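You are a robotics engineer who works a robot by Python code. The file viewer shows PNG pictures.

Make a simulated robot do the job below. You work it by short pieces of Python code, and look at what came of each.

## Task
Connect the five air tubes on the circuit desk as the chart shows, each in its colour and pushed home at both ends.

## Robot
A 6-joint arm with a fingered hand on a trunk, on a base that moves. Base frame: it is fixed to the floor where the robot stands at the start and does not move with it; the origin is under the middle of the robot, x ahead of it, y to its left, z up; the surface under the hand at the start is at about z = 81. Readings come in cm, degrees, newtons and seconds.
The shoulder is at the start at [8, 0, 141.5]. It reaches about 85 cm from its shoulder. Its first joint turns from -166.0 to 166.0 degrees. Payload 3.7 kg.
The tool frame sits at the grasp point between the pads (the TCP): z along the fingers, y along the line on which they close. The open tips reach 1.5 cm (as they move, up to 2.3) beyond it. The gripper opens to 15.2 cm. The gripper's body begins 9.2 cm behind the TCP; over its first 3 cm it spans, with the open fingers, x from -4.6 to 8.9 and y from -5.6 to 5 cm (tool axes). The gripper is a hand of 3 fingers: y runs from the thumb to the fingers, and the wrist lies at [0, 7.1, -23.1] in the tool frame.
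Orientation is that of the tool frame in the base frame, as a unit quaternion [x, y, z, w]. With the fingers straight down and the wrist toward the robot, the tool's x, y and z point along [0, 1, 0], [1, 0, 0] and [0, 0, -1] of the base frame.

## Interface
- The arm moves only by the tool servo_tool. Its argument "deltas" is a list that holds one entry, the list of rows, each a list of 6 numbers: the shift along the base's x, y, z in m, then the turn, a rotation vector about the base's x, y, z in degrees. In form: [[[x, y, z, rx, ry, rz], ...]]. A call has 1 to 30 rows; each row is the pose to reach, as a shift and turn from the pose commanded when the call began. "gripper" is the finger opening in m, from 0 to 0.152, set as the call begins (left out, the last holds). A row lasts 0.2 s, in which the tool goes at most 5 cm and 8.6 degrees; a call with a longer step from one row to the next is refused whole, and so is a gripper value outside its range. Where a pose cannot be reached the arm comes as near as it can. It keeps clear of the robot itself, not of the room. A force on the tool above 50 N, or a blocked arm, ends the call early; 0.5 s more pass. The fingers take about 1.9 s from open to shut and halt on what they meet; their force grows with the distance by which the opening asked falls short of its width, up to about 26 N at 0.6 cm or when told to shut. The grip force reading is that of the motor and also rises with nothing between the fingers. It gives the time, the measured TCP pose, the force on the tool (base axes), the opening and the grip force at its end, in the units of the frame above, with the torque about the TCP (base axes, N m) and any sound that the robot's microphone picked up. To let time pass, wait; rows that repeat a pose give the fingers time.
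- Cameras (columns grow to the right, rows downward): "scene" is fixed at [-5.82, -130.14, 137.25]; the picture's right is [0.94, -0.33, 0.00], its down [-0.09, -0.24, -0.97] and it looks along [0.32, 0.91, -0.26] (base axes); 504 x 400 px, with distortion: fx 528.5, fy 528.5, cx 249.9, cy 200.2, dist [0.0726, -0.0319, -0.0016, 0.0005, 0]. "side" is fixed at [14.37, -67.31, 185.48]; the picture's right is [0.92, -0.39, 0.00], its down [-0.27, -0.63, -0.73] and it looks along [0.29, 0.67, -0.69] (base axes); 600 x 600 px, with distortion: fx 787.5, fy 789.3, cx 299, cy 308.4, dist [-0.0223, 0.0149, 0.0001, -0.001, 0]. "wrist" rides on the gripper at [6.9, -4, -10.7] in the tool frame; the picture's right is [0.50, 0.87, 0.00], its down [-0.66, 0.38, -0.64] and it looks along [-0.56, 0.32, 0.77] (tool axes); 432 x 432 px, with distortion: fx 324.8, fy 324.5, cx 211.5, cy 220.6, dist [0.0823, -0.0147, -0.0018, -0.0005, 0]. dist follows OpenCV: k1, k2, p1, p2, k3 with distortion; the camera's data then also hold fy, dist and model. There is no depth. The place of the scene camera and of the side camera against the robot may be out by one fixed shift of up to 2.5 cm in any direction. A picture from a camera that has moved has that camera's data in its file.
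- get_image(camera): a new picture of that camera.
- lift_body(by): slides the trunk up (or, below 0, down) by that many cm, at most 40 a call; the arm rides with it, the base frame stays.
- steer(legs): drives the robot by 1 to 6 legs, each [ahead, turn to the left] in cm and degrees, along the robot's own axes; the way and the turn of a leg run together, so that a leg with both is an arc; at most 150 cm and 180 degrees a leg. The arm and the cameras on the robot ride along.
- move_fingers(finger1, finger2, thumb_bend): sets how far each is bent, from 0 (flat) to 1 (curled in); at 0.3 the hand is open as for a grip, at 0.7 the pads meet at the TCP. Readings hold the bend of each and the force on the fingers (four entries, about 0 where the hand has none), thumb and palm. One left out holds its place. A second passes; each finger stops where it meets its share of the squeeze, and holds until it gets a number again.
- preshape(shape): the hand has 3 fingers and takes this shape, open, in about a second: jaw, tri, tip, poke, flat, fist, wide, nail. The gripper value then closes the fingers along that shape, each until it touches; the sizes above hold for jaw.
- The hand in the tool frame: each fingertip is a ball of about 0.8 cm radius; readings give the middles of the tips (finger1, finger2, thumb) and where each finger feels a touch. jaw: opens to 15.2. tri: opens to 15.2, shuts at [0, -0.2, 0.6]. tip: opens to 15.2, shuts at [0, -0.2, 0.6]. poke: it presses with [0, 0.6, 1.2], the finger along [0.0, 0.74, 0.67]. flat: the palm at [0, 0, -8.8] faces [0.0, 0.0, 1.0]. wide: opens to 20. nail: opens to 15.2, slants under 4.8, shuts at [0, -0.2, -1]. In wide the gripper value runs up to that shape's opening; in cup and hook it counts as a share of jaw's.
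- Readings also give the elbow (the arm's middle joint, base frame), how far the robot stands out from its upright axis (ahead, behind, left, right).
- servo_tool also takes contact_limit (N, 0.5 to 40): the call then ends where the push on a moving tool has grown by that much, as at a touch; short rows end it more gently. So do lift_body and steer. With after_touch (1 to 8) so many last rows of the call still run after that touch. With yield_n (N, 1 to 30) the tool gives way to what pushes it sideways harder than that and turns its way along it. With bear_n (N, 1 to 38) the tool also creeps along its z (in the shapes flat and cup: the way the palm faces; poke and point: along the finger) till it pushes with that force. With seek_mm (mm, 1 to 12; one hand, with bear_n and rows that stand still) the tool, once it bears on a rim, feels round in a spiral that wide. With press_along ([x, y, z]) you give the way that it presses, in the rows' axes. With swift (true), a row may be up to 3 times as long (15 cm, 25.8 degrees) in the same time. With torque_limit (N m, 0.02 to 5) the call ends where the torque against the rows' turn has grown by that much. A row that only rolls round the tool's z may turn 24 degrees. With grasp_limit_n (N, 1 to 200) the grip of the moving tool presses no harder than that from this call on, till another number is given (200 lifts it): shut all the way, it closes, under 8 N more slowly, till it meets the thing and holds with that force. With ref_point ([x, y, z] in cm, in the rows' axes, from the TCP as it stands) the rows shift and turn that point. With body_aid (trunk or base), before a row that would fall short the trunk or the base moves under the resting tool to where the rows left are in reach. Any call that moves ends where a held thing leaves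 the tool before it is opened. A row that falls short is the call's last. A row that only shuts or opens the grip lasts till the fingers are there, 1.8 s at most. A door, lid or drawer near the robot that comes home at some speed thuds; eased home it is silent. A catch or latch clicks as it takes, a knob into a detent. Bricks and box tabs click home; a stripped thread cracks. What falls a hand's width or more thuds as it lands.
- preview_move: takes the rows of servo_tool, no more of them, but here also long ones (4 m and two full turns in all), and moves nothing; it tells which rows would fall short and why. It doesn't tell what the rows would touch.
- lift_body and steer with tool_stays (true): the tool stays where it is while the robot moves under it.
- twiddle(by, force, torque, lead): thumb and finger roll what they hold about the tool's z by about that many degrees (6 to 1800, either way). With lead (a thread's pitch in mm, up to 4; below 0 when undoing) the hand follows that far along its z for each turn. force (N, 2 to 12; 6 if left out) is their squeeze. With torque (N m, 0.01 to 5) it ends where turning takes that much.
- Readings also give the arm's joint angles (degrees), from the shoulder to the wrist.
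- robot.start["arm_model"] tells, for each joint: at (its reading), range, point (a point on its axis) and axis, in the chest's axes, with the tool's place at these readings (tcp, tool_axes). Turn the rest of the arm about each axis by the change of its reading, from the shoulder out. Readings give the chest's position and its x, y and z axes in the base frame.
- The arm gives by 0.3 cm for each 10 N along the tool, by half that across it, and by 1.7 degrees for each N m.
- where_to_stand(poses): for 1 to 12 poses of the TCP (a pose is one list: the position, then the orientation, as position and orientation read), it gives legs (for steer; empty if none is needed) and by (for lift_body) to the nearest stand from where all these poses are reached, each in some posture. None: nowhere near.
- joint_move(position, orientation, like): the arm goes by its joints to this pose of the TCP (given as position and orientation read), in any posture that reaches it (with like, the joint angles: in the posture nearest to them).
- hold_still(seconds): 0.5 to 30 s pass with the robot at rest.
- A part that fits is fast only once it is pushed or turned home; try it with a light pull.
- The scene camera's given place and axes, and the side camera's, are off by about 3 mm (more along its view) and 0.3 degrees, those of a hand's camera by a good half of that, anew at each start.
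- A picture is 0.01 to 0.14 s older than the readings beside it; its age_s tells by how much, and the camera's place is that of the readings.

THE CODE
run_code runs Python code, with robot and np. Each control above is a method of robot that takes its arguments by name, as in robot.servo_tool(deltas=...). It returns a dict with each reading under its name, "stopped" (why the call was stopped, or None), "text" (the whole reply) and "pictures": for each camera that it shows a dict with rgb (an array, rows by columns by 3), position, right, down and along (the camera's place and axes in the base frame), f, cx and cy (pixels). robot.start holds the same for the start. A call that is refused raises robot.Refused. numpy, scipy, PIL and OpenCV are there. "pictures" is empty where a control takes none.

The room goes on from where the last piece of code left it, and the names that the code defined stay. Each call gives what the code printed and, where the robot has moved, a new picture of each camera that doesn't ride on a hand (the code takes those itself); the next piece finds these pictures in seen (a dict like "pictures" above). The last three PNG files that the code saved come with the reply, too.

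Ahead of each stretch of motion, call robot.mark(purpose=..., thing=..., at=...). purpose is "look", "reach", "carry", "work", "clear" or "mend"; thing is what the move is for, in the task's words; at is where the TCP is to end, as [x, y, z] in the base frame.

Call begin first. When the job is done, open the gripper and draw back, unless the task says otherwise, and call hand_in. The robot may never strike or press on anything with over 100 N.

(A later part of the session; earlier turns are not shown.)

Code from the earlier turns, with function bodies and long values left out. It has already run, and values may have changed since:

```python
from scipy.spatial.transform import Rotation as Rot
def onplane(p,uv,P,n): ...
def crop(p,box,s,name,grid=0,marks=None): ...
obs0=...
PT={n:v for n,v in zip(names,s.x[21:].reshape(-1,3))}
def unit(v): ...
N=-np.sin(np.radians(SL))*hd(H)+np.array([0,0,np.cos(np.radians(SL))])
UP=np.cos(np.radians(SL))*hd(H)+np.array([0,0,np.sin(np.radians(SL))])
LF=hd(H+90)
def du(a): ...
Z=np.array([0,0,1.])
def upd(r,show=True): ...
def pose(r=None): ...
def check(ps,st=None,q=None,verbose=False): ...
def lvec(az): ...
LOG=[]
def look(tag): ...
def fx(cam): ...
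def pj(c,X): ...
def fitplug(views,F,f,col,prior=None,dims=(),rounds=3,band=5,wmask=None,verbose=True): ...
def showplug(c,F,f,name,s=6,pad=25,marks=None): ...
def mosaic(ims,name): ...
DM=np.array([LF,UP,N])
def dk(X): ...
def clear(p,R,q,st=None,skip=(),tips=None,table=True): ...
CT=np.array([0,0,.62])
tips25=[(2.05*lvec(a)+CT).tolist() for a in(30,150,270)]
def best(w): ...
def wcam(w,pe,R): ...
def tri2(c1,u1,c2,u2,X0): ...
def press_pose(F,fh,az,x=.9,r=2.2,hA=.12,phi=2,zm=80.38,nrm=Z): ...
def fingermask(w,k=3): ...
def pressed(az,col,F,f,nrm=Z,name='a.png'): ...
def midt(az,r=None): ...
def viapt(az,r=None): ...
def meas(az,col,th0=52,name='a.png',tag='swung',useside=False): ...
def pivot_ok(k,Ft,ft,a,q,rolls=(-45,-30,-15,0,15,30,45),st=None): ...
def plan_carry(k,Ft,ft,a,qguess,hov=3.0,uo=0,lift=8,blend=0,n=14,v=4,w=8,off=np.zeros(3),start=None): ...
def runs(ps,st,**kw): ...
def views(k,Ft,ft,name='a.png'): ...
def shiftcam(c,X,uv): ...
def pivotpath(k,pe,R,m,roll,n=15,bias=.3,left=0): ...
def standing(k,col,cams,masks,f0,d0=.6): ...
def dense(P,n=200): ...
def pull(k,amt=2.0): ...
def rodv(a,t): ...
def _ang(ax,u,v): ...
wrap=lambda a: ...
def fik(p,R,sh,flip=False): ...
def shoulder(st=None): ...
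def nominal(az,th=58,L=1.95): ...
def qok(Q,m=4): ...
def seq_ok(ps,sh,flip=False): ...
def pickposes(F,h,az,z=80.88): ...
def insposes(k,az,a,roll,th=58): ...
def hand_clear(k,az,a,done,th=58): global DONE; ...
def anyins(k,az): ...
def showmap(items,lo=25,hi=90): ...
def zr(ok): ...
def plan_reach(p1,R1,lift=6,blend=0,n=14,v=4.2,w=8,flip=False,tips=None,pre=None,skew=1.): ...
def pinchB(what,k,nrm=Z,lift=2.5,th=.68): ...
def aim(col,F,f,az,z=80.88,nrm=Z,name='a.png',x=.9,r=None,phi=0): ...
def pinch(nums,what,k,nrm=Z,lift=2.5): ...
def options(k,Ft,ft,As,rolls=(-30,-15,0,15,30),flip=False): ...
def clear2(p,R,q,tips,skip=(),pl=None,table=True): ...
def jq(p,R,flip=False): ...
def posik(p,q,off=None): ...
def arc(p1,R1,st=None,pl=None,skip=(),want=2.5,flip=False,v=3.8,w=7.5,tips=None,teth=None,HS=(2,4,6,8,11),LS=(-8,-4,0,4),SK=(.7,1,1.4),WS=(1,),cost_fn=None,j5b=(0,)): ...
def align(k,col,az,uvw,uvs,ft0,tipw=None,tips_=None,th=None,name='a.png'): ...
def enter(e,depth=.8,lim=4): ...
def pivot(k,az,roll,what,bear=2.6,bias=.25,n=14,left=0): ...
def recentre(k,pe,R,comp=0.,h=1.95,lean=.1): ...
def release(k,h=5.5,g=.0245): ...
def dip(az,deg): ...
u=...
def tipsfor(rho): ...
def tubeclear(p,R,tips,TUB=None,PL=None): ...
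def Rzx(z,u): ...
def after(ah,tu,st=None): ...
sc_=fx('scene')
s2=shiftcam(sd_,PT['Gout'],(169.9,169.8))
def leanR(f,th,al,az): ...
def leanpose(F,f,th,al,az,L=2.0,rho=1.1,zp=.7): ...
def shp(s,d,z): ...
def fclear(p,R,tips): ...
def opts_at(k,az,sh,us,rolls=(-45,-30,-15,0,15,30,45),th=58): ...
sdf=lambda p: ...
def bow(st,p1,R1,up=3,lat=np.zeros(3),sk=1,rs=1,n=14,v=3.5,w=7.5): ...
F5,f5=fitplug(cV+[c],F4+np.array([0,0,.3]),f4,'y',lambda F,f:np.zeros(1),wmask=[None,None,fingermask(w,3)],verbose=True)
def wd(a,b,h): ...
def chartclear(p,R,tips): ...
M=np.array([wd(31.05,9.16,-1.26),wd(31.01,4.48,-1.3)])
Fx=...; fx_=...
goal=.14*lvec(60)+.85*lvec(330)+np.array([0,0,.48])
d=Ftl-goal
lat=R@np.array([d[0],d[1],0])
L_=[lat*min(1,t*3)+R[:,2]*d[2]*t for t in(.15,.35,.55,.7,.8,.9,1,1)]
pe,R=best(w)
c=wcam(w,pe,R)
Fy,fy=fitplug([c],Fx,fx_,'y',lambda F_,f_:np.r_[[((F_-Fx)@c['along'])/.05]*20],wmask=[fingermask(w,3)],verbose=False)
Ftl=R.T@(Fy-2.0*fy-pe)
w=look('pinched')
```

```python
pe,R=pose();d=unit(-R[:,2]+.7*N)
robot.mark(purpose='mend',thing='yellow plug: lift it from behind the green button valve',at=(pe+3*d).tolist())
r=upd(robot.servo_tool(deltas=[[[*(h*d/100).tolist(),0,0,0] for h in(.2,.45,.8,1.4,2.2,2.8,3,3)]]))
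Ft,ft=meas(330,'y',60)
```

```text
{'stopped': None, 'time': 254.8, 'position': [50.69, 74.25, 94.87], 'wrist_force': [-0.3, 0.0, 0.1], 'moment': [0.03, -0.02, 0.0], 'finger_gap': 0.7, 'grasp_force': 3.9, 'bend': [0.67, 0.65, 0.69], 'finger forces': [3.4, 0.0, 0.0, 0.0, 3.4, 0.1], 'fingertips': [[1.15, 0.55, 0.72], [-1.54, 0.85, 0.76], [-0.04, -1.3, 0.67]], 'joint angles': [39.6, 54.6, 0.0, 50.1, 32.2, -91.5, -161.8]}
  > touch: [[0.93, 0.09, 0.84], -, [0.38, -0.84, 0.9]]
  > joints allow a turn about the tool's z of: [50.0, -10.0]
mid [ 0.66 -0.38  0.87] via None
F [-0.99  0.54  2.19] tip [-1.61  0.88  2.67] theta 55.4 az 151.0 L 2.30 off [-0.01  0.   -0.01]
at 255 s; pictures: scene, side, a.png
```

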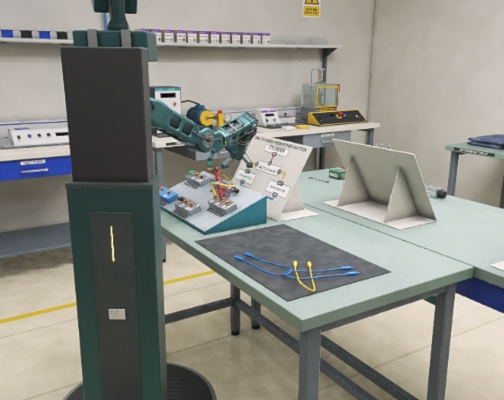

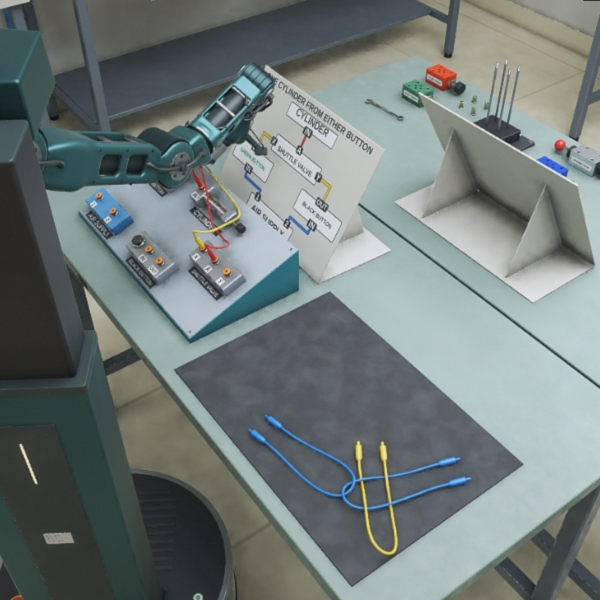

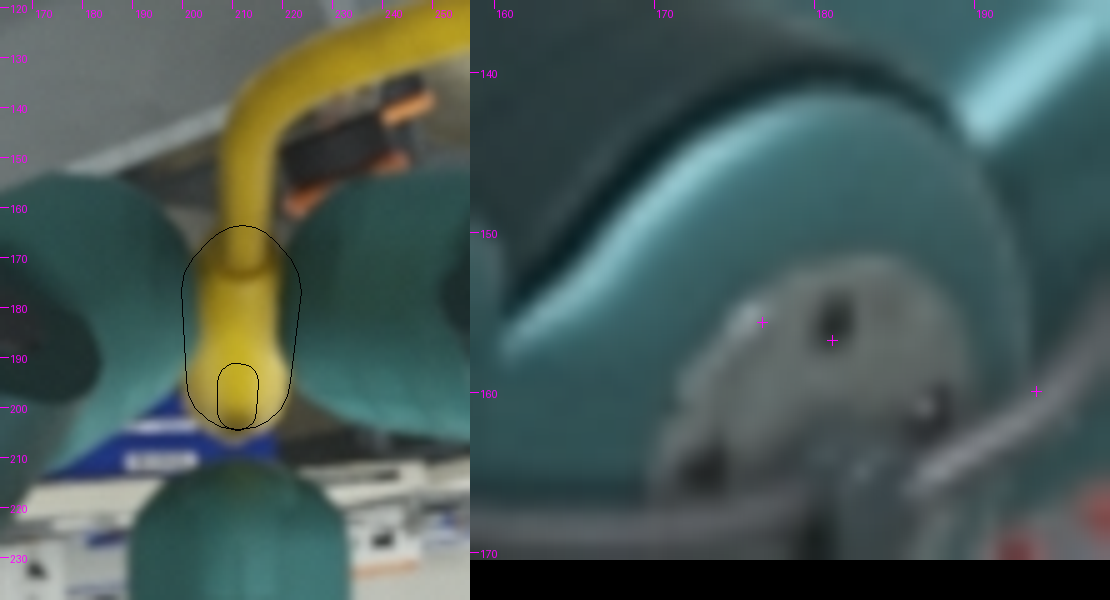

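```python
r=upd(robot.move_fingers(finger1=.72,finger2=.68))
Ft,ft=meas(330,'y',56)
```

```text
{'stopped': None, 'time': 255.7, 'position': [50.68, 74.27, 94.87], 'wrist_force': [0.1, -0.3, 0.1], 'moment': [-0.02, 0.0, 0.01], 'finger_gap': 0.61, 'grasp_force': 5.8, 'bend': [0.69, 0.67, 0.69], 'finger forces': [5.3, 0.3, 0.0, 0.0, 5.6, 0.1], 'fingertips': [[0.88, 0.49, 0.57], [-1.1, 0.65, 0.67], [0.0, -1.41, 0.81]], 'joint angles': [39.6, 54.6, 0.0, 50.1, 32.2, -91.5, -161.8]}
  > mean force: [-0.02, -0.08, -0.1]
  > touch: [[0.8, -0.07, 0.83], -, [0.31, -0.86, 0.79]]
mid [ 0.56 -0.46  0.81] via None
F [-0.92  0.11  2.21] tip [-1.51  0.36  2.76] theta 49.4 az 157.0 L 2.11 off [-0.    0.05 -0.03]
at 256 s; pictures: scene, side, a.png
```

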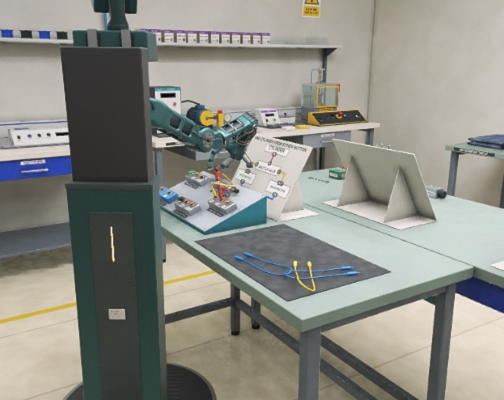

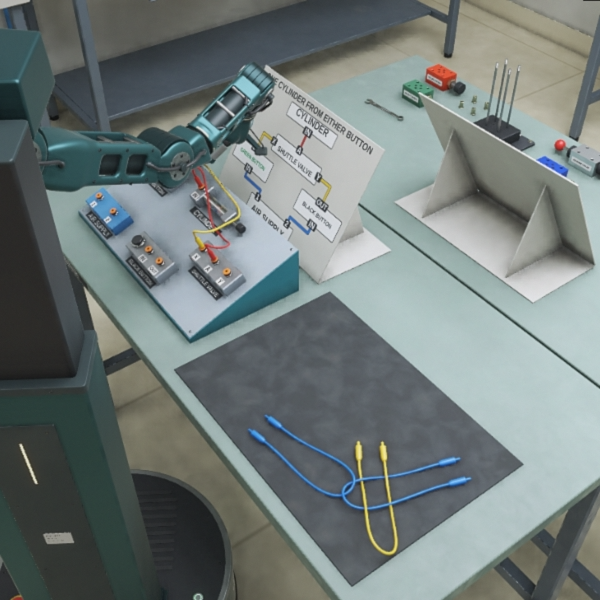

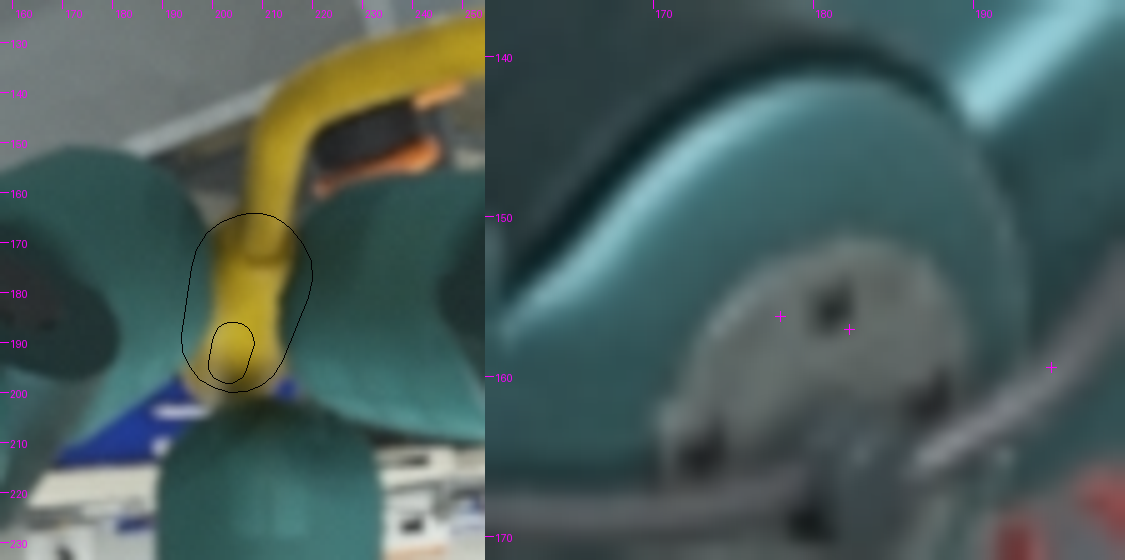

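```python
r=upd(robot.move_fingers(finger1=.737,finger2=.69,thumb_bend=.693))
Ft,ft=meas(330,'y',54)
w=LOG[-1];pe,R=best(w);sc_=fx('scene');M=pj(sc_,pe+np.array([Ft,Ft+.96*ft,Ft-2.8*ft])@R.T);u=M[0].astype(int)
crop(sc_,(u[0]-20,u[1]-20,u[0]+20,u[1]+15),22,'b.png',5,marks=M)
```

```text
{'stopped': None, 'time': 257.0, 'position': [50.67, 74.27, 94.86], 'wrist_force': [-0.4, 0.4, 0.3], 'moment': [0.0, -0.02, 0.02], 'finger_gap': 0.49, 'grasp_force': 0.1, 'bend': [0.73, 0.68, 0.69], 'finger forces': [0.1, 0.0, 0.0, 0.0, 0.0, 0.1], 'fingertips': [[0.11, 0.08, 0.21], [-1.1, 0.65, 0.67], [-0.01, -1.7, 1.01]], 'joint angles': [39.6, 54.6, 0.0, 50.1, 32.2, -91.5, -161.9]}
  > mean force: [-0.33, -0.17, -0.1]
Traceback (most recent call last):
  File "code209", line 2, in <module>
    Ft,ft=meas(330,'y',54)
          ~~~~^^^^^^^^^^^^
  File "code114", line 11, in meas
    w=look(tag);v=viapt(az);m=midt(az);print('mid',m,'via',v)
                  ~~~~~^^^^
  File "code114", line 8, in viapt
    if t[i] is None: return None
       ~^^^
TypeError: 'NoneType' object is not subscriptable
at 257 s; pictures: scene, side
```

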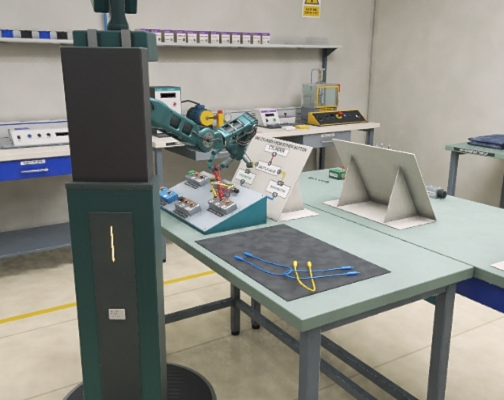

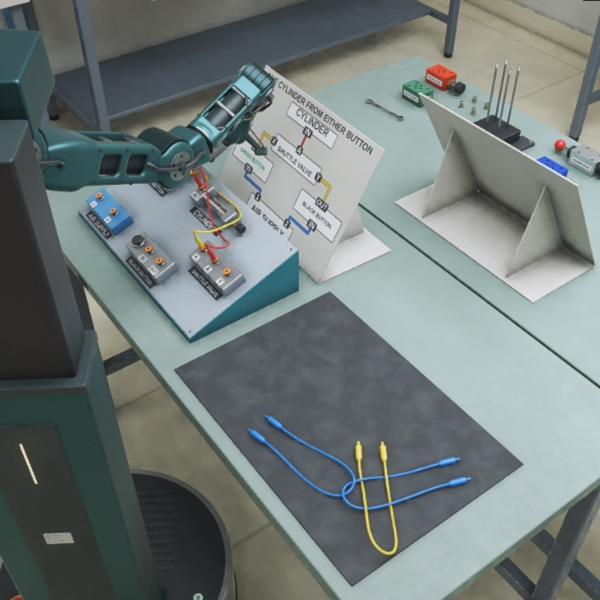

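```python
w=look('after drop');pe,R=best(w);c=wcam(w,pe,R)
crop(w,(0,0,432,432),2.4,'a.png',20)
sd_=fx('side');sc_=fx('scene')
mosaic([crop(sd_,(150,135,260,260),7,None,10),crop(sc_,(185,150,240,205),16,None,10)],'b.png')
```

```text
at 257 s; pictures: a.png, b.png
```

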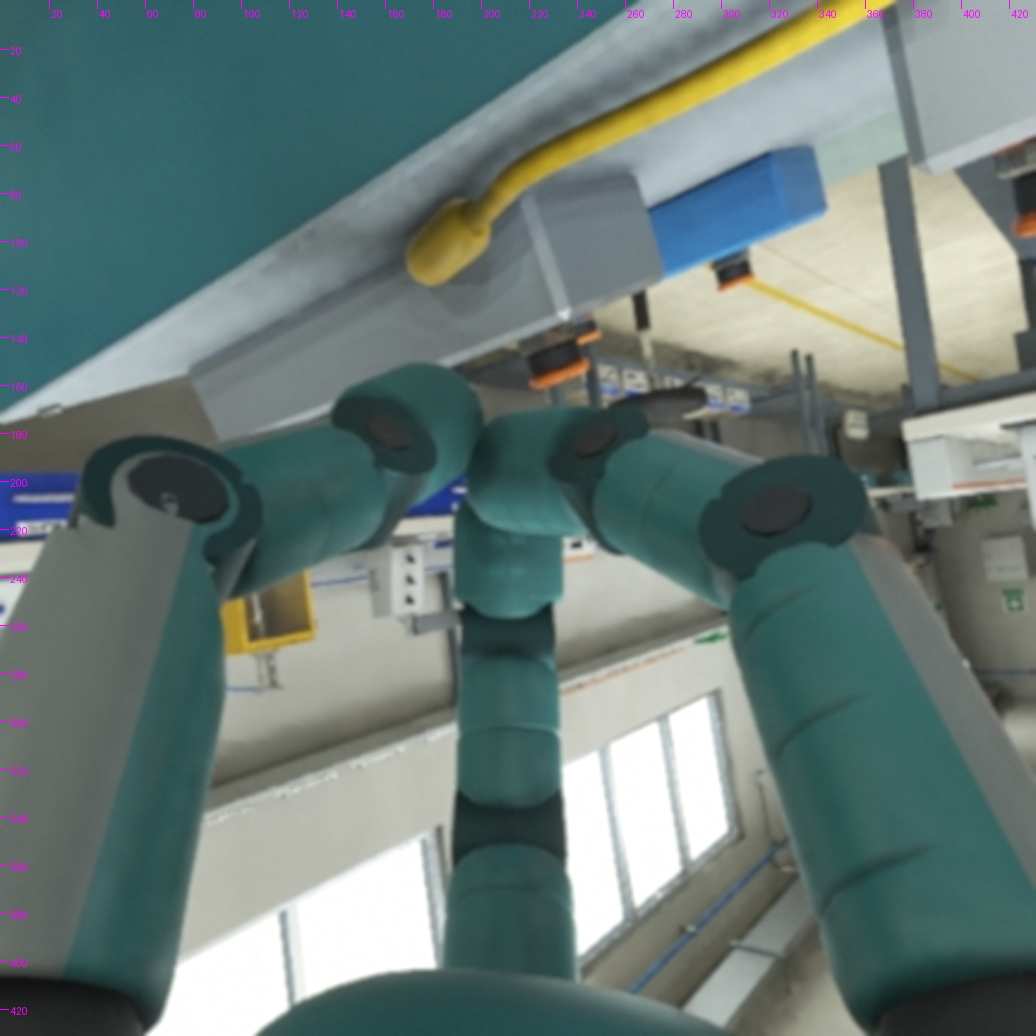

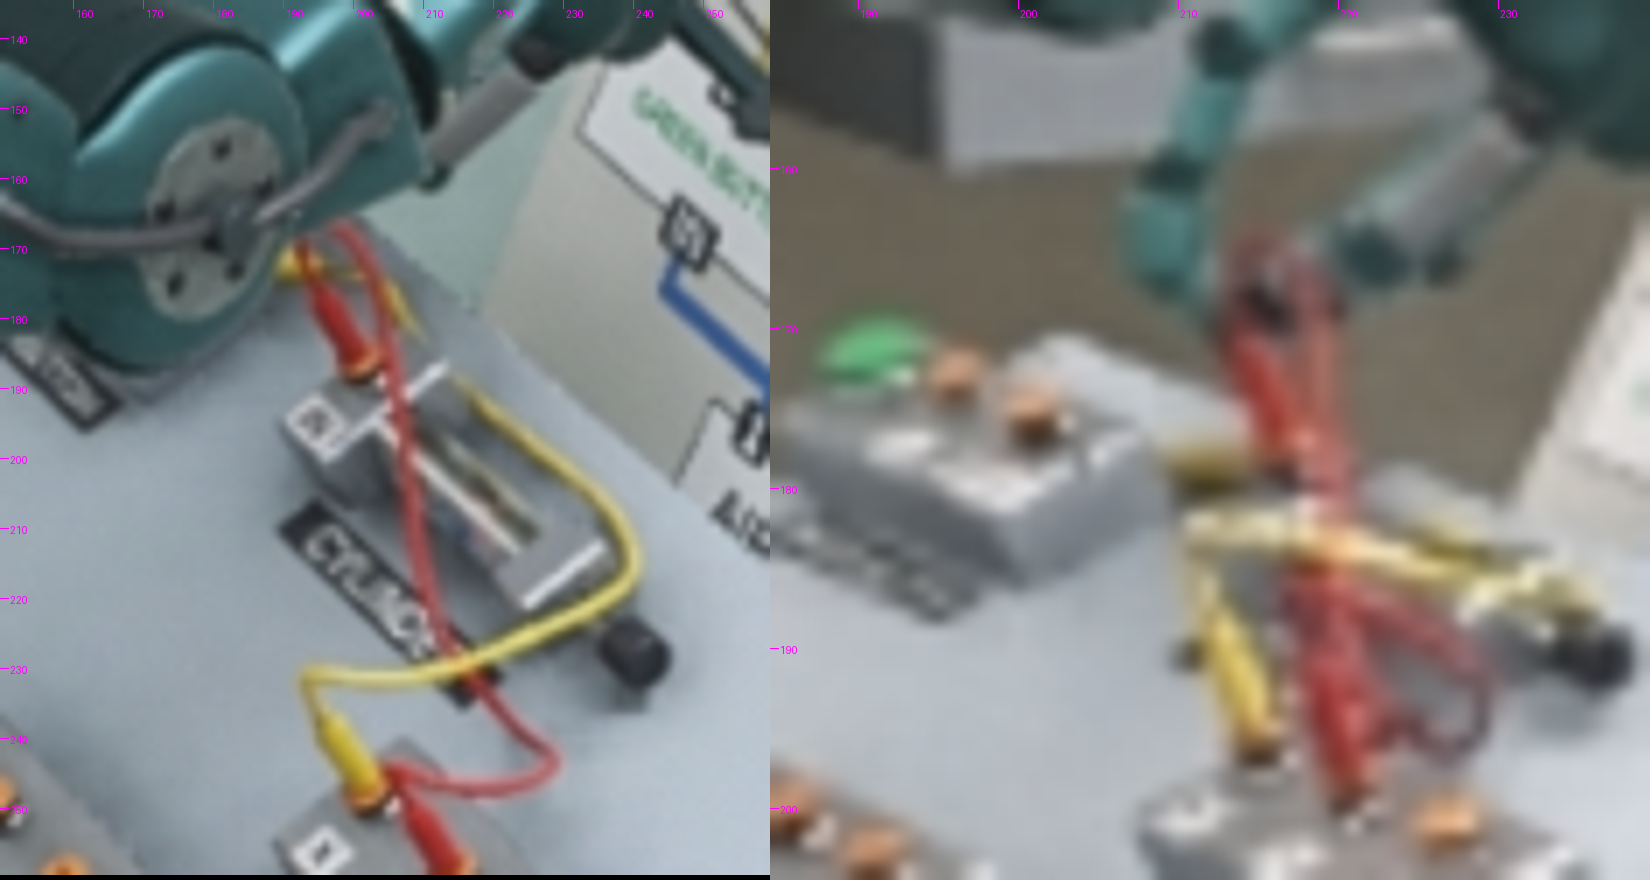

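```python
cc=shiftcam(c,wd(31.05,9.16,-1.26),(235,130));print(pj(c,np.array([wd(31.05,9.16,-1.26),PT['Gout'],PT['S2']])))
zP=wd(0,0,-3.33)@N
best_=[]
for a0,b0,hh in ((33,10.2,-40),(34,10,-50),(32.5,10.3,-55),(35,10.2,-30)):
    f0=np.cos(np.radians(hh))*LF+np.sin(np.radians(hh))*UP
    Fq,fq=fitplug([cc],wd(a0,b0,-3.33),f0,'y',lambda F,f:np.r_[[f@N/.1]*20,[(F@N-zP)/.2]*20],wmask=[None],verbose=True)
    print(dk(Fq),dk(Fq+.96*fq),dk(Fq-2.8*fq),fq@DM.T);best_.append((Fq,fq))
Fq,fq=best_[0]
mosaic([showplug(cc,Fq,fq,None,8,30),showplug(s2,Fq,fq,None,16,12).resize((640,560)) if False else showplug(shiftcam(sd_,PT['Gout'],(169.9,169.8)),Fq,fq,None,16,12),showplug(sc_,Fq,fq,None,18,8)],'a.png')
```

```text
[[237.61 131.08]
 [235.14 157.87]
 [310.37 117.6 ]]
F [48.91 76.07 89.93] f [-67.2   72.05 -17.11] head 133.0 rms 0.34 {}
[[33.3   9.76 -3.17]] [[34.12  9.26 -3.16]] [[30.91 11.22 -3.19]] [ 0.85 -0.52  0.01]
F [48.94 76.05 89.94] f [-67.2   72.04 -17.16] head 133.0 rms 0.32 {}
[[33.28  9.8  -3.16]] [[34.1   9.29 -3.15]] [[30.89 11.26 -3.18]] [ 0.85 -0.52  0.01]
F [48.91 76.07 89.93] f [-67.21  72.04 -17.12] head 133.0 rms 0.34 {}
[[33.3   9.76 -3.17]] [[34.12  9.26 -3.16]] [[30.92 11.22 -3.19]] [ 0.85 -0.52  0.01]
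F [56.76 73.54 93.06] f [-59.42  73.29 -33.13] head 129.0 rms 1.31 {}
[[29.08 17.49 -2.64]] [[29.89 17.01 -2.8 ]] [[26.71 18.9  -2.17]] [ 0.85 -0.5  -0.17]
at 257 s; pictures: a.png
```

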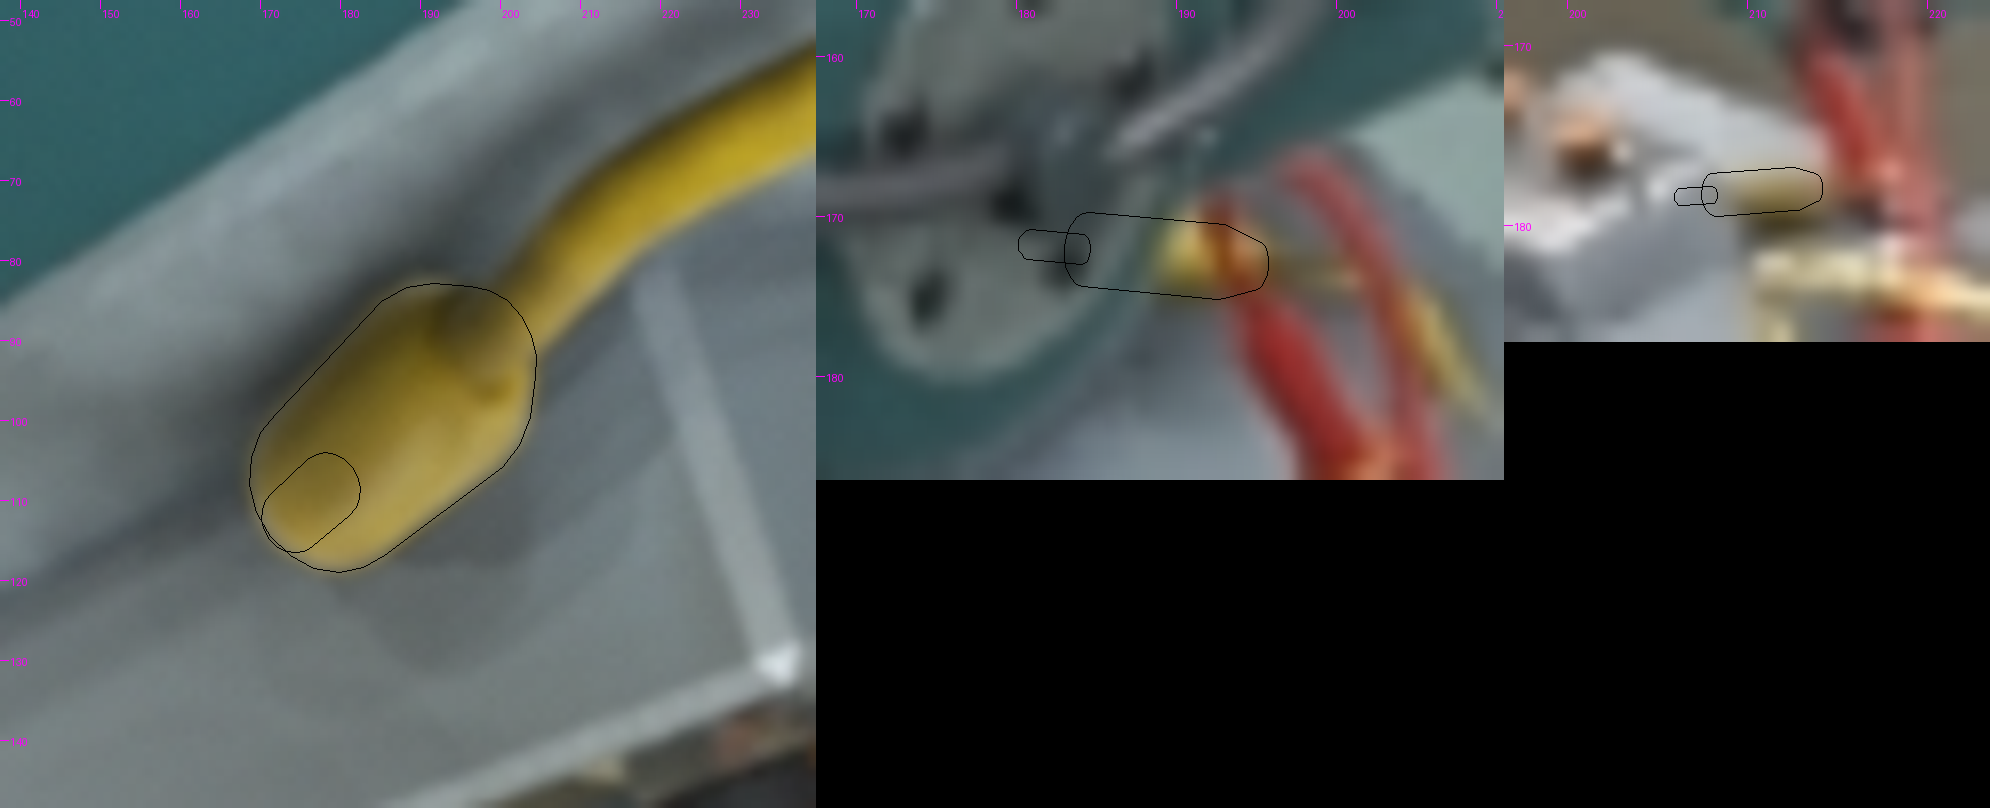

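```python
s2=shiftcam(sd_,PT['X'],pj(sd_,PT['X'])[0]+[0,0])
print(pj(sd_,np.array([PT[k] for k in('Y','A','X','Cyl')])),[obs0['side'].get(k) for k in('Y','A','X','Cyl')])
print(pj(sc_,np.array([PT[k] for k in('Y','A','X','Cyl','Gout')])))
mosaic([crop(sd_,(185,175,255,260),11,None,5),crop(sc_,(205,172,245,205),26,None,5,marks=pj(sc_,np.array([PT[k] for k in('Y','A','X','Cyl')])))],'a.png')
```

```text
[[225.88 270.66]
 [213.67 258.49]
 [201.82 246.94]
 [199.98 184.84]] [(225.92857142857142, 270.7857142857143), (213.64285714285714, 258.5), (201.64285714285714, 246.78571428571428), (200.35714285714286, 185.5)]
[[226.72 200.62]
 [220.63 197.89]
 [214.72 195.41]
 [216.14 176.79]
 [200.81 174.34]]
at 257 s; pictures: a.png
```

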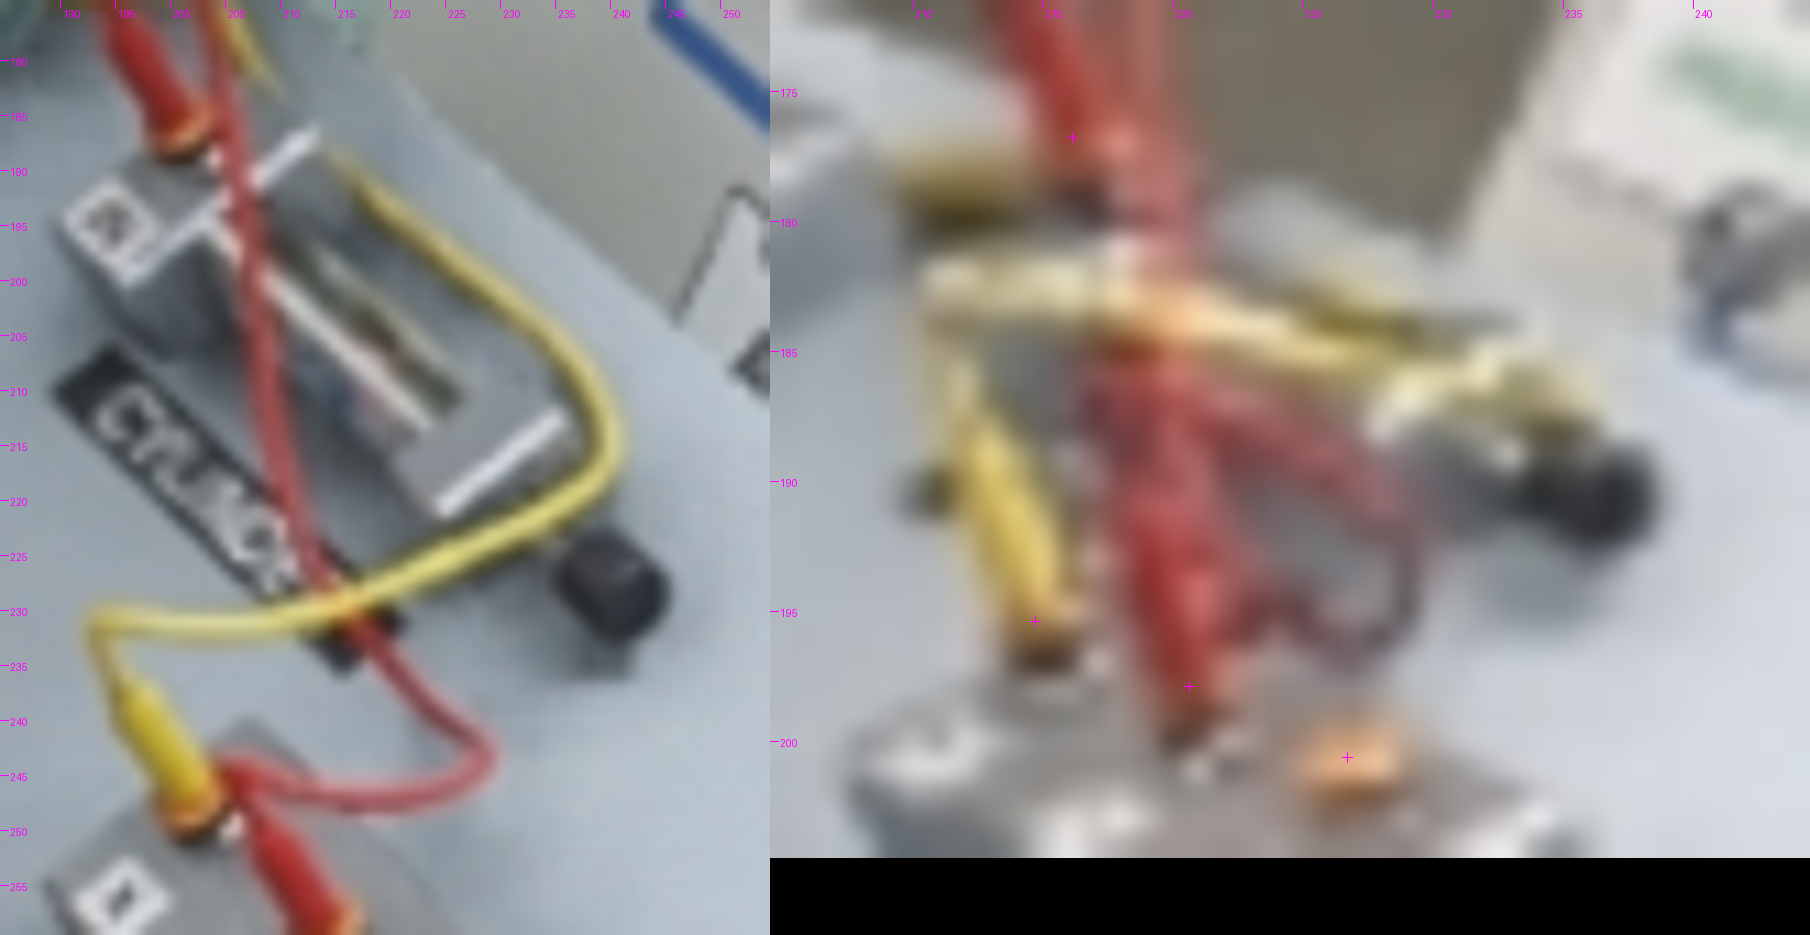

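```python
cp=np.array([(211,182.2),(215,182.6),(220,183.8),(226,185.3),(231,186.5),(235.5,187.8)])
tt=np.linspace(0,len(cp)-1,600);cpd=np.c_[np.interp(tt,np.arange(len(cp)),cp[:,0]),np.interp(tt,np.arange(len(cp)),cp[:,1])]
hs=np.arange(-4,8,.1)
for uv in [(193.3,231),(200,231),(208,230.8),(215,229.2),(222,226.5),(229,223.3),(235,220.3),(239,217.5)]:
    cand=np.array([onplane(sd_,uv,wd(0,0,h),N) for h in hs]);u=pj(sc_,cand)+[.1,.1];d=np.linalg.norm(u[:,None]-cpd[None],axis=2).min(1);i=d.argmin()
    print(uv,dk(cand[i])[0].round(1),d[i].round(2),hs[d<.5].round(1)[[0,-1]] if (d<.5).any() else None)
for uv in [(240.2,214),(238.5,209),(234,203.5),(225,196.5),(215,189),(207,180),(201,173.5)]:
    print(uv,[dk(onplane(sd_,uv,wd(0,0,h),N))[0].round(1).tolist() for h in(-3.6,-2.5,-1.5)],pj(sc_,np.array([onplane(sd_,uv,wd(0,0,h),N) for h in(-3.6,-2.5,-1.5)])).round(1).tolist())
print('knob',dk(tri2(sd_,(240,227.5),sc_,(236,190.5),wd(7,8,-2))[0]))
print('cyl block corners',[dk(onplane(sd_,uv,wd(0,0,-1.2),N))[0].round(1).tolist() for uv in((224.5,221),(235.5,212.5),(196,200),(213,186.5),(190,194))])
print('plate edge',[dk(onplane(sd_,uv,wd(0,0,-3.83),N))[0].round(1).tolist() for uv in((218,180),(245,204))])
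```

```text
(193.3, 231) [8.  0.1 5.6] 0.03 [5.4 5.9]
(200, 231) [7.4 1.1 5.1] 0.01 [4.8 5.4]
(208, 230.8) [7.1 2.4 4.1] 0.02 [3.8 4.4]
(215, 229.2) [7.5 3.8 2.9] 0.04 [2.7 3.2]
(222, 226.5) [8.3 5.4 1.5] 0.02 [1.2 1.8]
(229, 223.3) [ 9.3  7.2 -0. ] 0.04 [-0.3  0.3]
(235, 220.3) [10.4  8.9 -1.5] 0.02 [-1.8 -1.2]
(239, 217.5) [11.5 10.2 -2.7] 0.18 [-2.9 -2.4]
(240.2, 214) [[12.9, 11.1, -3.6], [11.8, 10.8, -2.5], [10.8, 10.6, -1.5]] [[236.3, 187.9], [236.3, 186.3], [236.3, 184.8]]
(238.5, 209) [[14.4, 11.7, -3.6], [13.2, 11.4, -2.5], [12.2, 11.1, -1.5]] [[235.6, 186.5], [235.6, 184.9], [235.6, 183.5]]
(234, 203.5) [[16.4, 11.9, -3.6], [15.3, 11.6, -2.5], [14.3, 11.3, -1.5]] [[233.4, 185.1], [233.4, 183.6], [233.4, 182.1]]
(225, 196.5) [[19.7, 11.8, -3.6], [18.5, 11.5, -2.5], [17.5, 11.2, -1.5]] [[228.9, 183.6], [228.9, 182.1], [228.9, 180.7]]
(215, 189) [[23.4, 11.6, -3.6], [22.2, 11.3, -2.5], [21.1, 11.0, -1.5]] [[223.8, 182.0], [223.8, 180.5], [223.9, 179.1]]
(207, 180) [[27.1, 11.9, -3.6], [25.9, 11.6, -2.5], [24.8, 11.3, -1.5]] [[219.9, 179.9], [219.9, 178.4], [220.0, 177.0]]
(201, 173.5) [[29.9, 12.1, -3.6], [28.7, 11.8, -2.5], [27.6, 11.5, -1.5]] [[217.0, 178.3], [217.0, 176.9], [217.0, 175.5]]
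knob [[ 8.95  8.75 -2.58]]
cyl block corners [[11.7, 7.2, -1.2], [11.7, 10.1, -1.2], [21.7, 6.4, -1.2], [21.7, 11.0, -1.2], [24.3, 6.5, -1.2]]
plate edge [[25.3, 13.6, -3.8], [14.6, 13.5, -3.8]]
at 257 s; pictures: none, as the robot has not moved
```

```python
sh0=shoulder().copy();print(sh0,sdf(sh0))
def platepick(a,b,hh,az):
    f=du(hh);p,R=press_pose(wd(a,b,-3.33),f,az,r=2.0,zm=wd(0,0,-3.83)@N,nrm=N);return [(p+4*N,R),(p,R)]
for zz in (127.4,133,140):
    sh=sh0.copy();sh[2]=zz;print('z',zz)
    opts_at('Gout',90,sh,(120,135,150,165,180,195,210,225,240))
    for a,b in ((27.5,0),(35,-.5)):
        for az in (90,330,210):
            o=[]
            for hh in range(-90,150,15):
                ps=platepick(a,b,hh,az);ok,Qs=seq_ok(ps,sh[None])
                if ok[0]: o.append((hh,round(float(clear2(*ps[1],jq(*ps[1]),tips25,table=False)[0]),1) if zz==127.4 else None))
            print('  pick',a,b,az,[x[0] for x in o])
```

```text
[ 13.48  36.39 127.44] (np.float64(73.00616421400147), np.float64(12.909896971249106))
z 127.4
   Gout 90 120 [42, 66, -34, -105, 114] [(-45, 143), (-30, 131)]
  pick 27.5 0 90 [-30, -15, 0, 15, 60, 75, 90, 105]
  pick 27.5 0 330 [90, 105, 120, 135]
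  pick 27.5 0 210 [-60, -45, -30, -15]
  pick 35 -0.5 90 [-30, -15, 0, 15, 30, 60, 75, 90, 105, 120]
  pick 35 -0.5 330 [90, 105, 120, 135]
  pick 35 -0.5 210 [-90, -60, -45, -30, -15, 0]
z 133
   Gout 90 120 [41, 55, -33, -95, 120] [(-45, 140), (-30, 127), (-15, 115), (0, 103)]
   Gout 90 135 [32, 69, -35, -96, 105] [(-45, 127), (-30, 115), (-15, 103)]
   Gout 90 150 [24, 81, -36, -95, 89] [(-45, 115), (-30, 103)]
   Gout 90 165 [16, 92, -35, -93, 72] [(-45, 103)]
  pick 27.5 0 90 [-45, -30, -15, 0, 15, 30, 60, 75, 90, 105, 120]
  pick 27.5 0 330 [75, 90, 105, 120, 135]
  pick 27.5 0 210 [-90, -60, -45, -30, -15, 0]
  pick 35 -0.5 90 [-45, -30, -15, 0, 15, 30, 60, 75, 90, 105, 120, 135]
  pick 35 -0.5 330 [75, 90, 105, 120, 135]
  pick 35 -0.5 210 [-90, -60, -45, -30, -15, 0, 15]
z 140
   Gout 90 120 [46, 29, -34, -78, 132] [(-45, 137), (-30, 122), (-15, 109), (0, 97), (15, 85)]
   Gout 90 135 [33, 51, -35, -83, 114] [(-45, 122), (-30, 109), (-15, 97), (0, 85)]
   Gout 90 150 [24, 66, -36, -83, 98] [(-45, 109), (-30, 97), (-15, 85)]
   Gout 90 165 [16, 77, -36, -81, 81] [(-45, 97), (-30, 85)]
   Gout 90 180 [8, 87, -33, -77, 63] [(-45, 85)]
  pick 27.5 0 90 [-60, -45, -30, -15, 0, 15, 30, 60, 75, 90, 105, 120, 135]
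  pick 27.5 0 330 [60, 75, 90, 105, 120, 135]
  pick 27.5 0 210 [-90, -60, -45, -30, -15, 0, 15]
  pick 35 -0.5 90 [-60, -45, -30, -15, 0, 15, 30, 60, 75, 90, 105, 120, 135]
  pick 35 -0.5 330 [-90, 60, 75, 90, 105, 120, 135]
  pick 35 -0.5 210 [-90, -45, -30, -15, 0, 15, 30]
at 257 s; pictures: none, as the robot has not moved
```

```python
cp=np.array([(217.3,186),(221,187),(225,189),(228.5,191.8),(229.2,194.3),(227.8,196.4),(225.5,196.5),(223,194.3),(221,191),(220,185),(219.3,178),(218.5,170)])
tt=np.linspace(0,len(cp)-1,900);cpd=np.c_[np.interp(tt,np.arange(len(cp)),cp[:,0]),np.interp(tt,np.arange(len(cp)),cp[:,1])]
for uv in [(204,244),(210,246),(218,247.5),(225,246.5),(229,244),(226,239.5),(218,232),(212,224),(209,212),(207,198)]:
    cand=np.array([onplane(sd_,uv,wd(0,0,h),N) for h in hs]);u=pj(sc_,cand)+[.1,.1];d=np.linalg.norm(u[:,None]-cpd[None],axis=2).min(1)
    loc=[i for i in range(len(d)) if d[i]<.8 and d[i]<=d[max(0,i-1)] and d[i]<=d[min(len(d)-1,i+1)]]
    print(uv,[(dk(cand[i])[0].round(1).tolist(),d[i].round(1)) for i in loc][:4])
```

```text
(204, 244) []
(210, 246) [([3.0, 0.4, 4.8], np.float64(0.1)), ([-0.1, -0.2, 7.9], np.float64(0.1))]
(218, 247.5) [([6.3, 2.2, -0.3], np.float64(0.1)), ([2.4, 1.4, 3.7], np.float64(0.0))]
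(225, 246.5) [([6.8, 3.7, -1.9], np.float64(0.0)), ([3.4, 2.9, 1.7], np.float64(0.0))]
(229, 244) [([6.0, 4.4, -1.2], np.float64(0.2))]
(226, 239.5) [([9.4, 5.1, -3.2], np.float64(0.0)), ([6.4, 4.4, -0.1], np.float64(0.1))]
(218, 232) [([12.9, 5.2, -3.7], np.float64(0.1)), ([8.6, 4.3, 0.7], np.float64(0.0))]
(212, 224) [([14.4, 5.3, -2.3], np.float64(0.0)), ([11.6, 4.7, 0.4], np.float64(0.0))]
(209, 212) [([16.9, 6.5, -1.6], np.float64(0.0)), ([15.8, 6.3, -0.5], np.float64(0.0)), ([15.6, 6.2, -0.3], np.float64(0.0))]
(207, 198) [([23.1, 9.0, -4.0], np.float64(0.6)), ([18.4, 7.9, 0.4], np.float64(0.0)), ([18.2, 7.9, 0.6], np.float64(0.0))]
at 257 s; pictures: none, as the robot has not moved
```

```python
YB=np.array([wd(*x) for x in [(9,0,0),(8.7,0,3),(8,.1,5.6),(7.4,1.1,5.1),(7.1,2.4,4.1),(7.5,3.8,2.9),(8.3,5.4,1.5),(9.3,7.2,0),(10.4,8.9,-1.5),(11.5,10.2,-2.7),(12.9,11.1,-3.6),(16.4,11.9,-3.6)]])
RB=np.array([wd(*x) for x in [(4.5,0,0),(4.3,0,3),(3.5,.2,5),(2.4,1.4,3.7),(3.4,2.9,1.7),(6,4.4,-1.2),(9.4,5.1,-3.2),(12.9,5.2,-3.7),(14.4,5.3,-2.3),(16,6.3,-.5),(18.4,7.9,.4),(21,9,4)]])
def dense(P,n=150):
    tt=np.linspace(0,len(P)-1,n);return np.array([np.interp(tt,np.arange(len(P)),P[:,j]) for j in range(3)]).T
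T0=wd(7.9,4.6,2.2);td=unit(wd(9.3,7.2,0)-wd(7.1,2.4,4.1));print('tube heading',np.degrees(np.arctan2(td[1],td[0])),td)
RC=Rzx(-Z,td)@Rot.from_rotvec([0,0,-np.radians(240)]).as_matrix();pC=T0-1.6*Z-RC@(CT+.5*lvec(150))
print(dk(pC+RC@CT),tubeclear(pC,RC,tipsfor(2.3),dense(YB)),tubeclear(pC,RC,tipsfor(2.3),dense(RB)),clear(pC,RC,jq(pC,RC),skip=['X','A']))
for zz in (127.4,133,136,140):
    sh=sh0.copy();sh[2]=zz;print(zz,fik(pC,RC,sh)[0].round(),fik(pC+5*Z,RC,sh)[0].round())
```

```text
tube heading 33.408909989969295 [ 0.79  0.52 -0.33]
[[7.43 4.22 0.64]] (np.float64(0.7962469267279675), 9) (np.float64(0.33381371766000445), 9) [(1.4, 'box3', 7), (2.5, 'box5', 14), (2.9, 'box4', 7)]
127.4 [ -24.   16.  129.  -14. -107. -168.] [ -24.   24.  133.  -15. -118. -171.]
133 [ -24.    9.  124.  -13.  -95. -165.] [ -24.   15.  129.  -14. -106. -168.]
136 [ -24.    7.  120.  -13.  -89. -163.] [ -24.   12.  126.  -13.  -99. -166.]
140 [ -24.    4.  114.  -13.  -80. -161.] [ -24.    8.  121.  -13.  -91. -164.]
at 257 s; pictures: none, as the robot has not moved
```

```python
def cageway(R0,roll=(5,15,25,35,35,35)):
    P=[(11,6.5,6),(21,10,12.5),(30,9.5,15.5),(38,0,14),(38,-.5,6),(31,-.5,-.3)];zs=[-unit(Z+N),-unit(N-.15*UP),-unit(N-.15*UP),-N,-N,-N];W=[]
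    for x,z,ro in zip(P,zs,roll):
        R_=Rzx(z,Rot.from_rotvec([0,0,np.radians(ro)]).as_matrix()@R0[:,0]);W.append((wd(*x)-R_@CT,R_))
    return W
sh=sh0.copy();sh[2]=136
for k in range(6):
    az_=240+60*k;R0=Rzx(-Z,td)@Rot.from_rotvec([0,0,-np.radians(az_)]).as_matrix();fa=[a for a in(30,150,270) if abs(np.cos(np.radians(a-az_)))<.1][0]
    p0=T0-1.6*Z-R0@(CT+.5*lvec(fa));W=[(p0+4*Z,R0),(p0,R0)]+cageway(R0);Q=np.array([fik(p,R_,sh)[0] for p,R_ in W])
    print(az_%360,fa,np.round([tubeclear(p0,R0,tipsfor(2.3),dense(YB))[0],tubeclear(p0,R0,tipsfor(2.3),dense(RB))[0]],1),'j3',Q[:,2].round(),'j5',Q[:,4].round(),'j6',Q[:,5].round())
print([fik(*x,sh)[0].round() for x in platepick(37,-.5,90,90)])
```

```text
240 150 [0.8 0.3] j3 [125. 120. 131. 134. 127. 118. 107. 108.] j5 [-97. -89. -90. -82. -86. -91. -77. -64.] j6 [-165. -163. -164. -162. -164. -160. -151. -152.]
300 30 [-0.2  0.3] j3 [122. 117. 128. 137. 130. 121. 111. 110.] j5 [-104.  -96.  -99.  -92.  -98.  -98.  -82.  -74.] j6 [146. 141. 142. 142. 142. 146. 142. 131.]
0 270 [0.8 0.3] j3 [105. 100. 115. 126. 117. 108.  97.  99.] j5 [-132. -127. -130. -131. -134. -128. -116. -112.] j6 [102.  95.  99.  96.  96. 102.  91.  80.]
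60 150 [-0.2  0.3] j3 [ 93.  88. 104. 115. 104.  92.  81.  86.] j5 [-159. -153. -159. -158. -158. -154. -140. -135.] j6 [40. 32. 35. 33. 33. 44. 36. 25.]
120 30 [0.8 0.3] j3 [ 96.  91. 106. 113. 101.  88.  77.  84.] j5 [-149. -144. -148. -145. -144. -146. -136. -128.] j6 [-73. -64. -71. -66. -68. -59. -43. -45.]
180 270 [-0.2  0.3] j3 [112. 108. 120. 123. 113. 102.  91.  96.] j5 [-120. -114. -115. -107. -107. -114. -105.  -95.] j6 [-119. -113. -117. -116. -119. -113. -100.  -97.]
[array([-59.,  12., 106.,  17., -75., 131.]), array([-58.,  12.,  98.,  19., -68., 127.])]
at 257 s; pictures: none, as the robot has not moved
```

```python
robot.mark(purpose='mend',thing='yellow tube: reach for its raised part, to draw the plug out from behind the valve',at=pC.tolist())
r=upd(robot.lift_body(by=8.5))
pe,R=pose();pH=pC+4.2*Z
ps=bow((pe,R),pH,RC,up=4,sk=1.3,rs=.9,v=4,w=7.5);wv,Q=check(ps)
cl=[clear2(p,Rr,q,tipsfor(2.3),skip=['X','A']) for (p,Rr),q in zip(ps,Q[1:])];print([(round(float(c_),1),n_) for c_,n_ in cl])
print([round(float(tubeclear(p,Rr,tipsfor(2.3),dense(YB))[0]),1) for p,Rr in ps])
if wv<.1 and min(cl)[0]>2 and Q[:,5].min()>-170:
    r=runs(ps,(pe,R),gripper=.03)
    w=look('over bridge');pe,R=best(w);c=wcam(w,pe,R)
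    crop(w,(0,0,432,432),2.4,'a.png',20,marks=np.vstack([pj(c,YB),pj(c,RB[:9])]))
```

```text
{'stopped': None, 'time': 258.7, 'position': [50.71, 74.13, 103.22], 'wrist_force': [-0.5, 0.1, -0.3], 'moment': [0.01, -0.01, 0.0], 'finger_gap': 0.0, 'grasp_force': 0.1, 'bend': [0.74, 0.67, 0.69], 'finger forces': [0.0, 0.0, 0.0, 0.1, 0.1, 0.1], 'fingertips': [[0.07, -0.03, 0.23], [-1.1, 0.65, 0.67], [-0.03, -1.21, 0.82]], 'joint angles': [39.6, 54.9, 0.0, 50.0, 32.2, -91.6, -161.8]}
rows 10 worst 0.01 maxstep 14.0 min [  40.   11.   50.  -14. -114. -165.] max [  45.   55.  125.   32.  -92. -155.] end [  45.   11.  125.  -14.  -98. -165.]
[(5.4, 'archCyl'), (4.3, 'archCyl'), (2.9, 'archCyl'), (2.9, 'archCyl'), (2.6, 'archCyl'), (3.8, 'archCyl'), (5.1, 'archCyl'), (6.0, 'box4'), (5.3, 'box4'), (5.1, 'box4')]
[15.0, 14.3, 13.8, 12.8, 11.9, 9.9, 6.8, 3.6, 1.7, 1.3]
{'stopped': None, 'time': 261.2, 'position': [48.23, 49.53, 96.58], 'wrist_force': [-0.2, -0.8, 0.1], 'moment': [0.01, 0.02, 0.03], 'finger_gap': 2.86, 'grasp_force': 0.1, 'bend': [0.62, 0.62, 0.62], 'finger forces': [0.0, 0.1, 0.0, 0.0, 0.1, 0.0], 'fingertips': [[1.93, 1.19, 0.74], [-1.99, 1.07, 0.54], [0.0, -2.41, 0.57]], 'joint angles': [45.1, 11.3, 0.0, 125.9, -13.4, -98.8, -165.6]}
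  > joints allow a turn about the tool's z of: [50.0, 0.0]
at 261 s; pictures: scene, side, a.png
```

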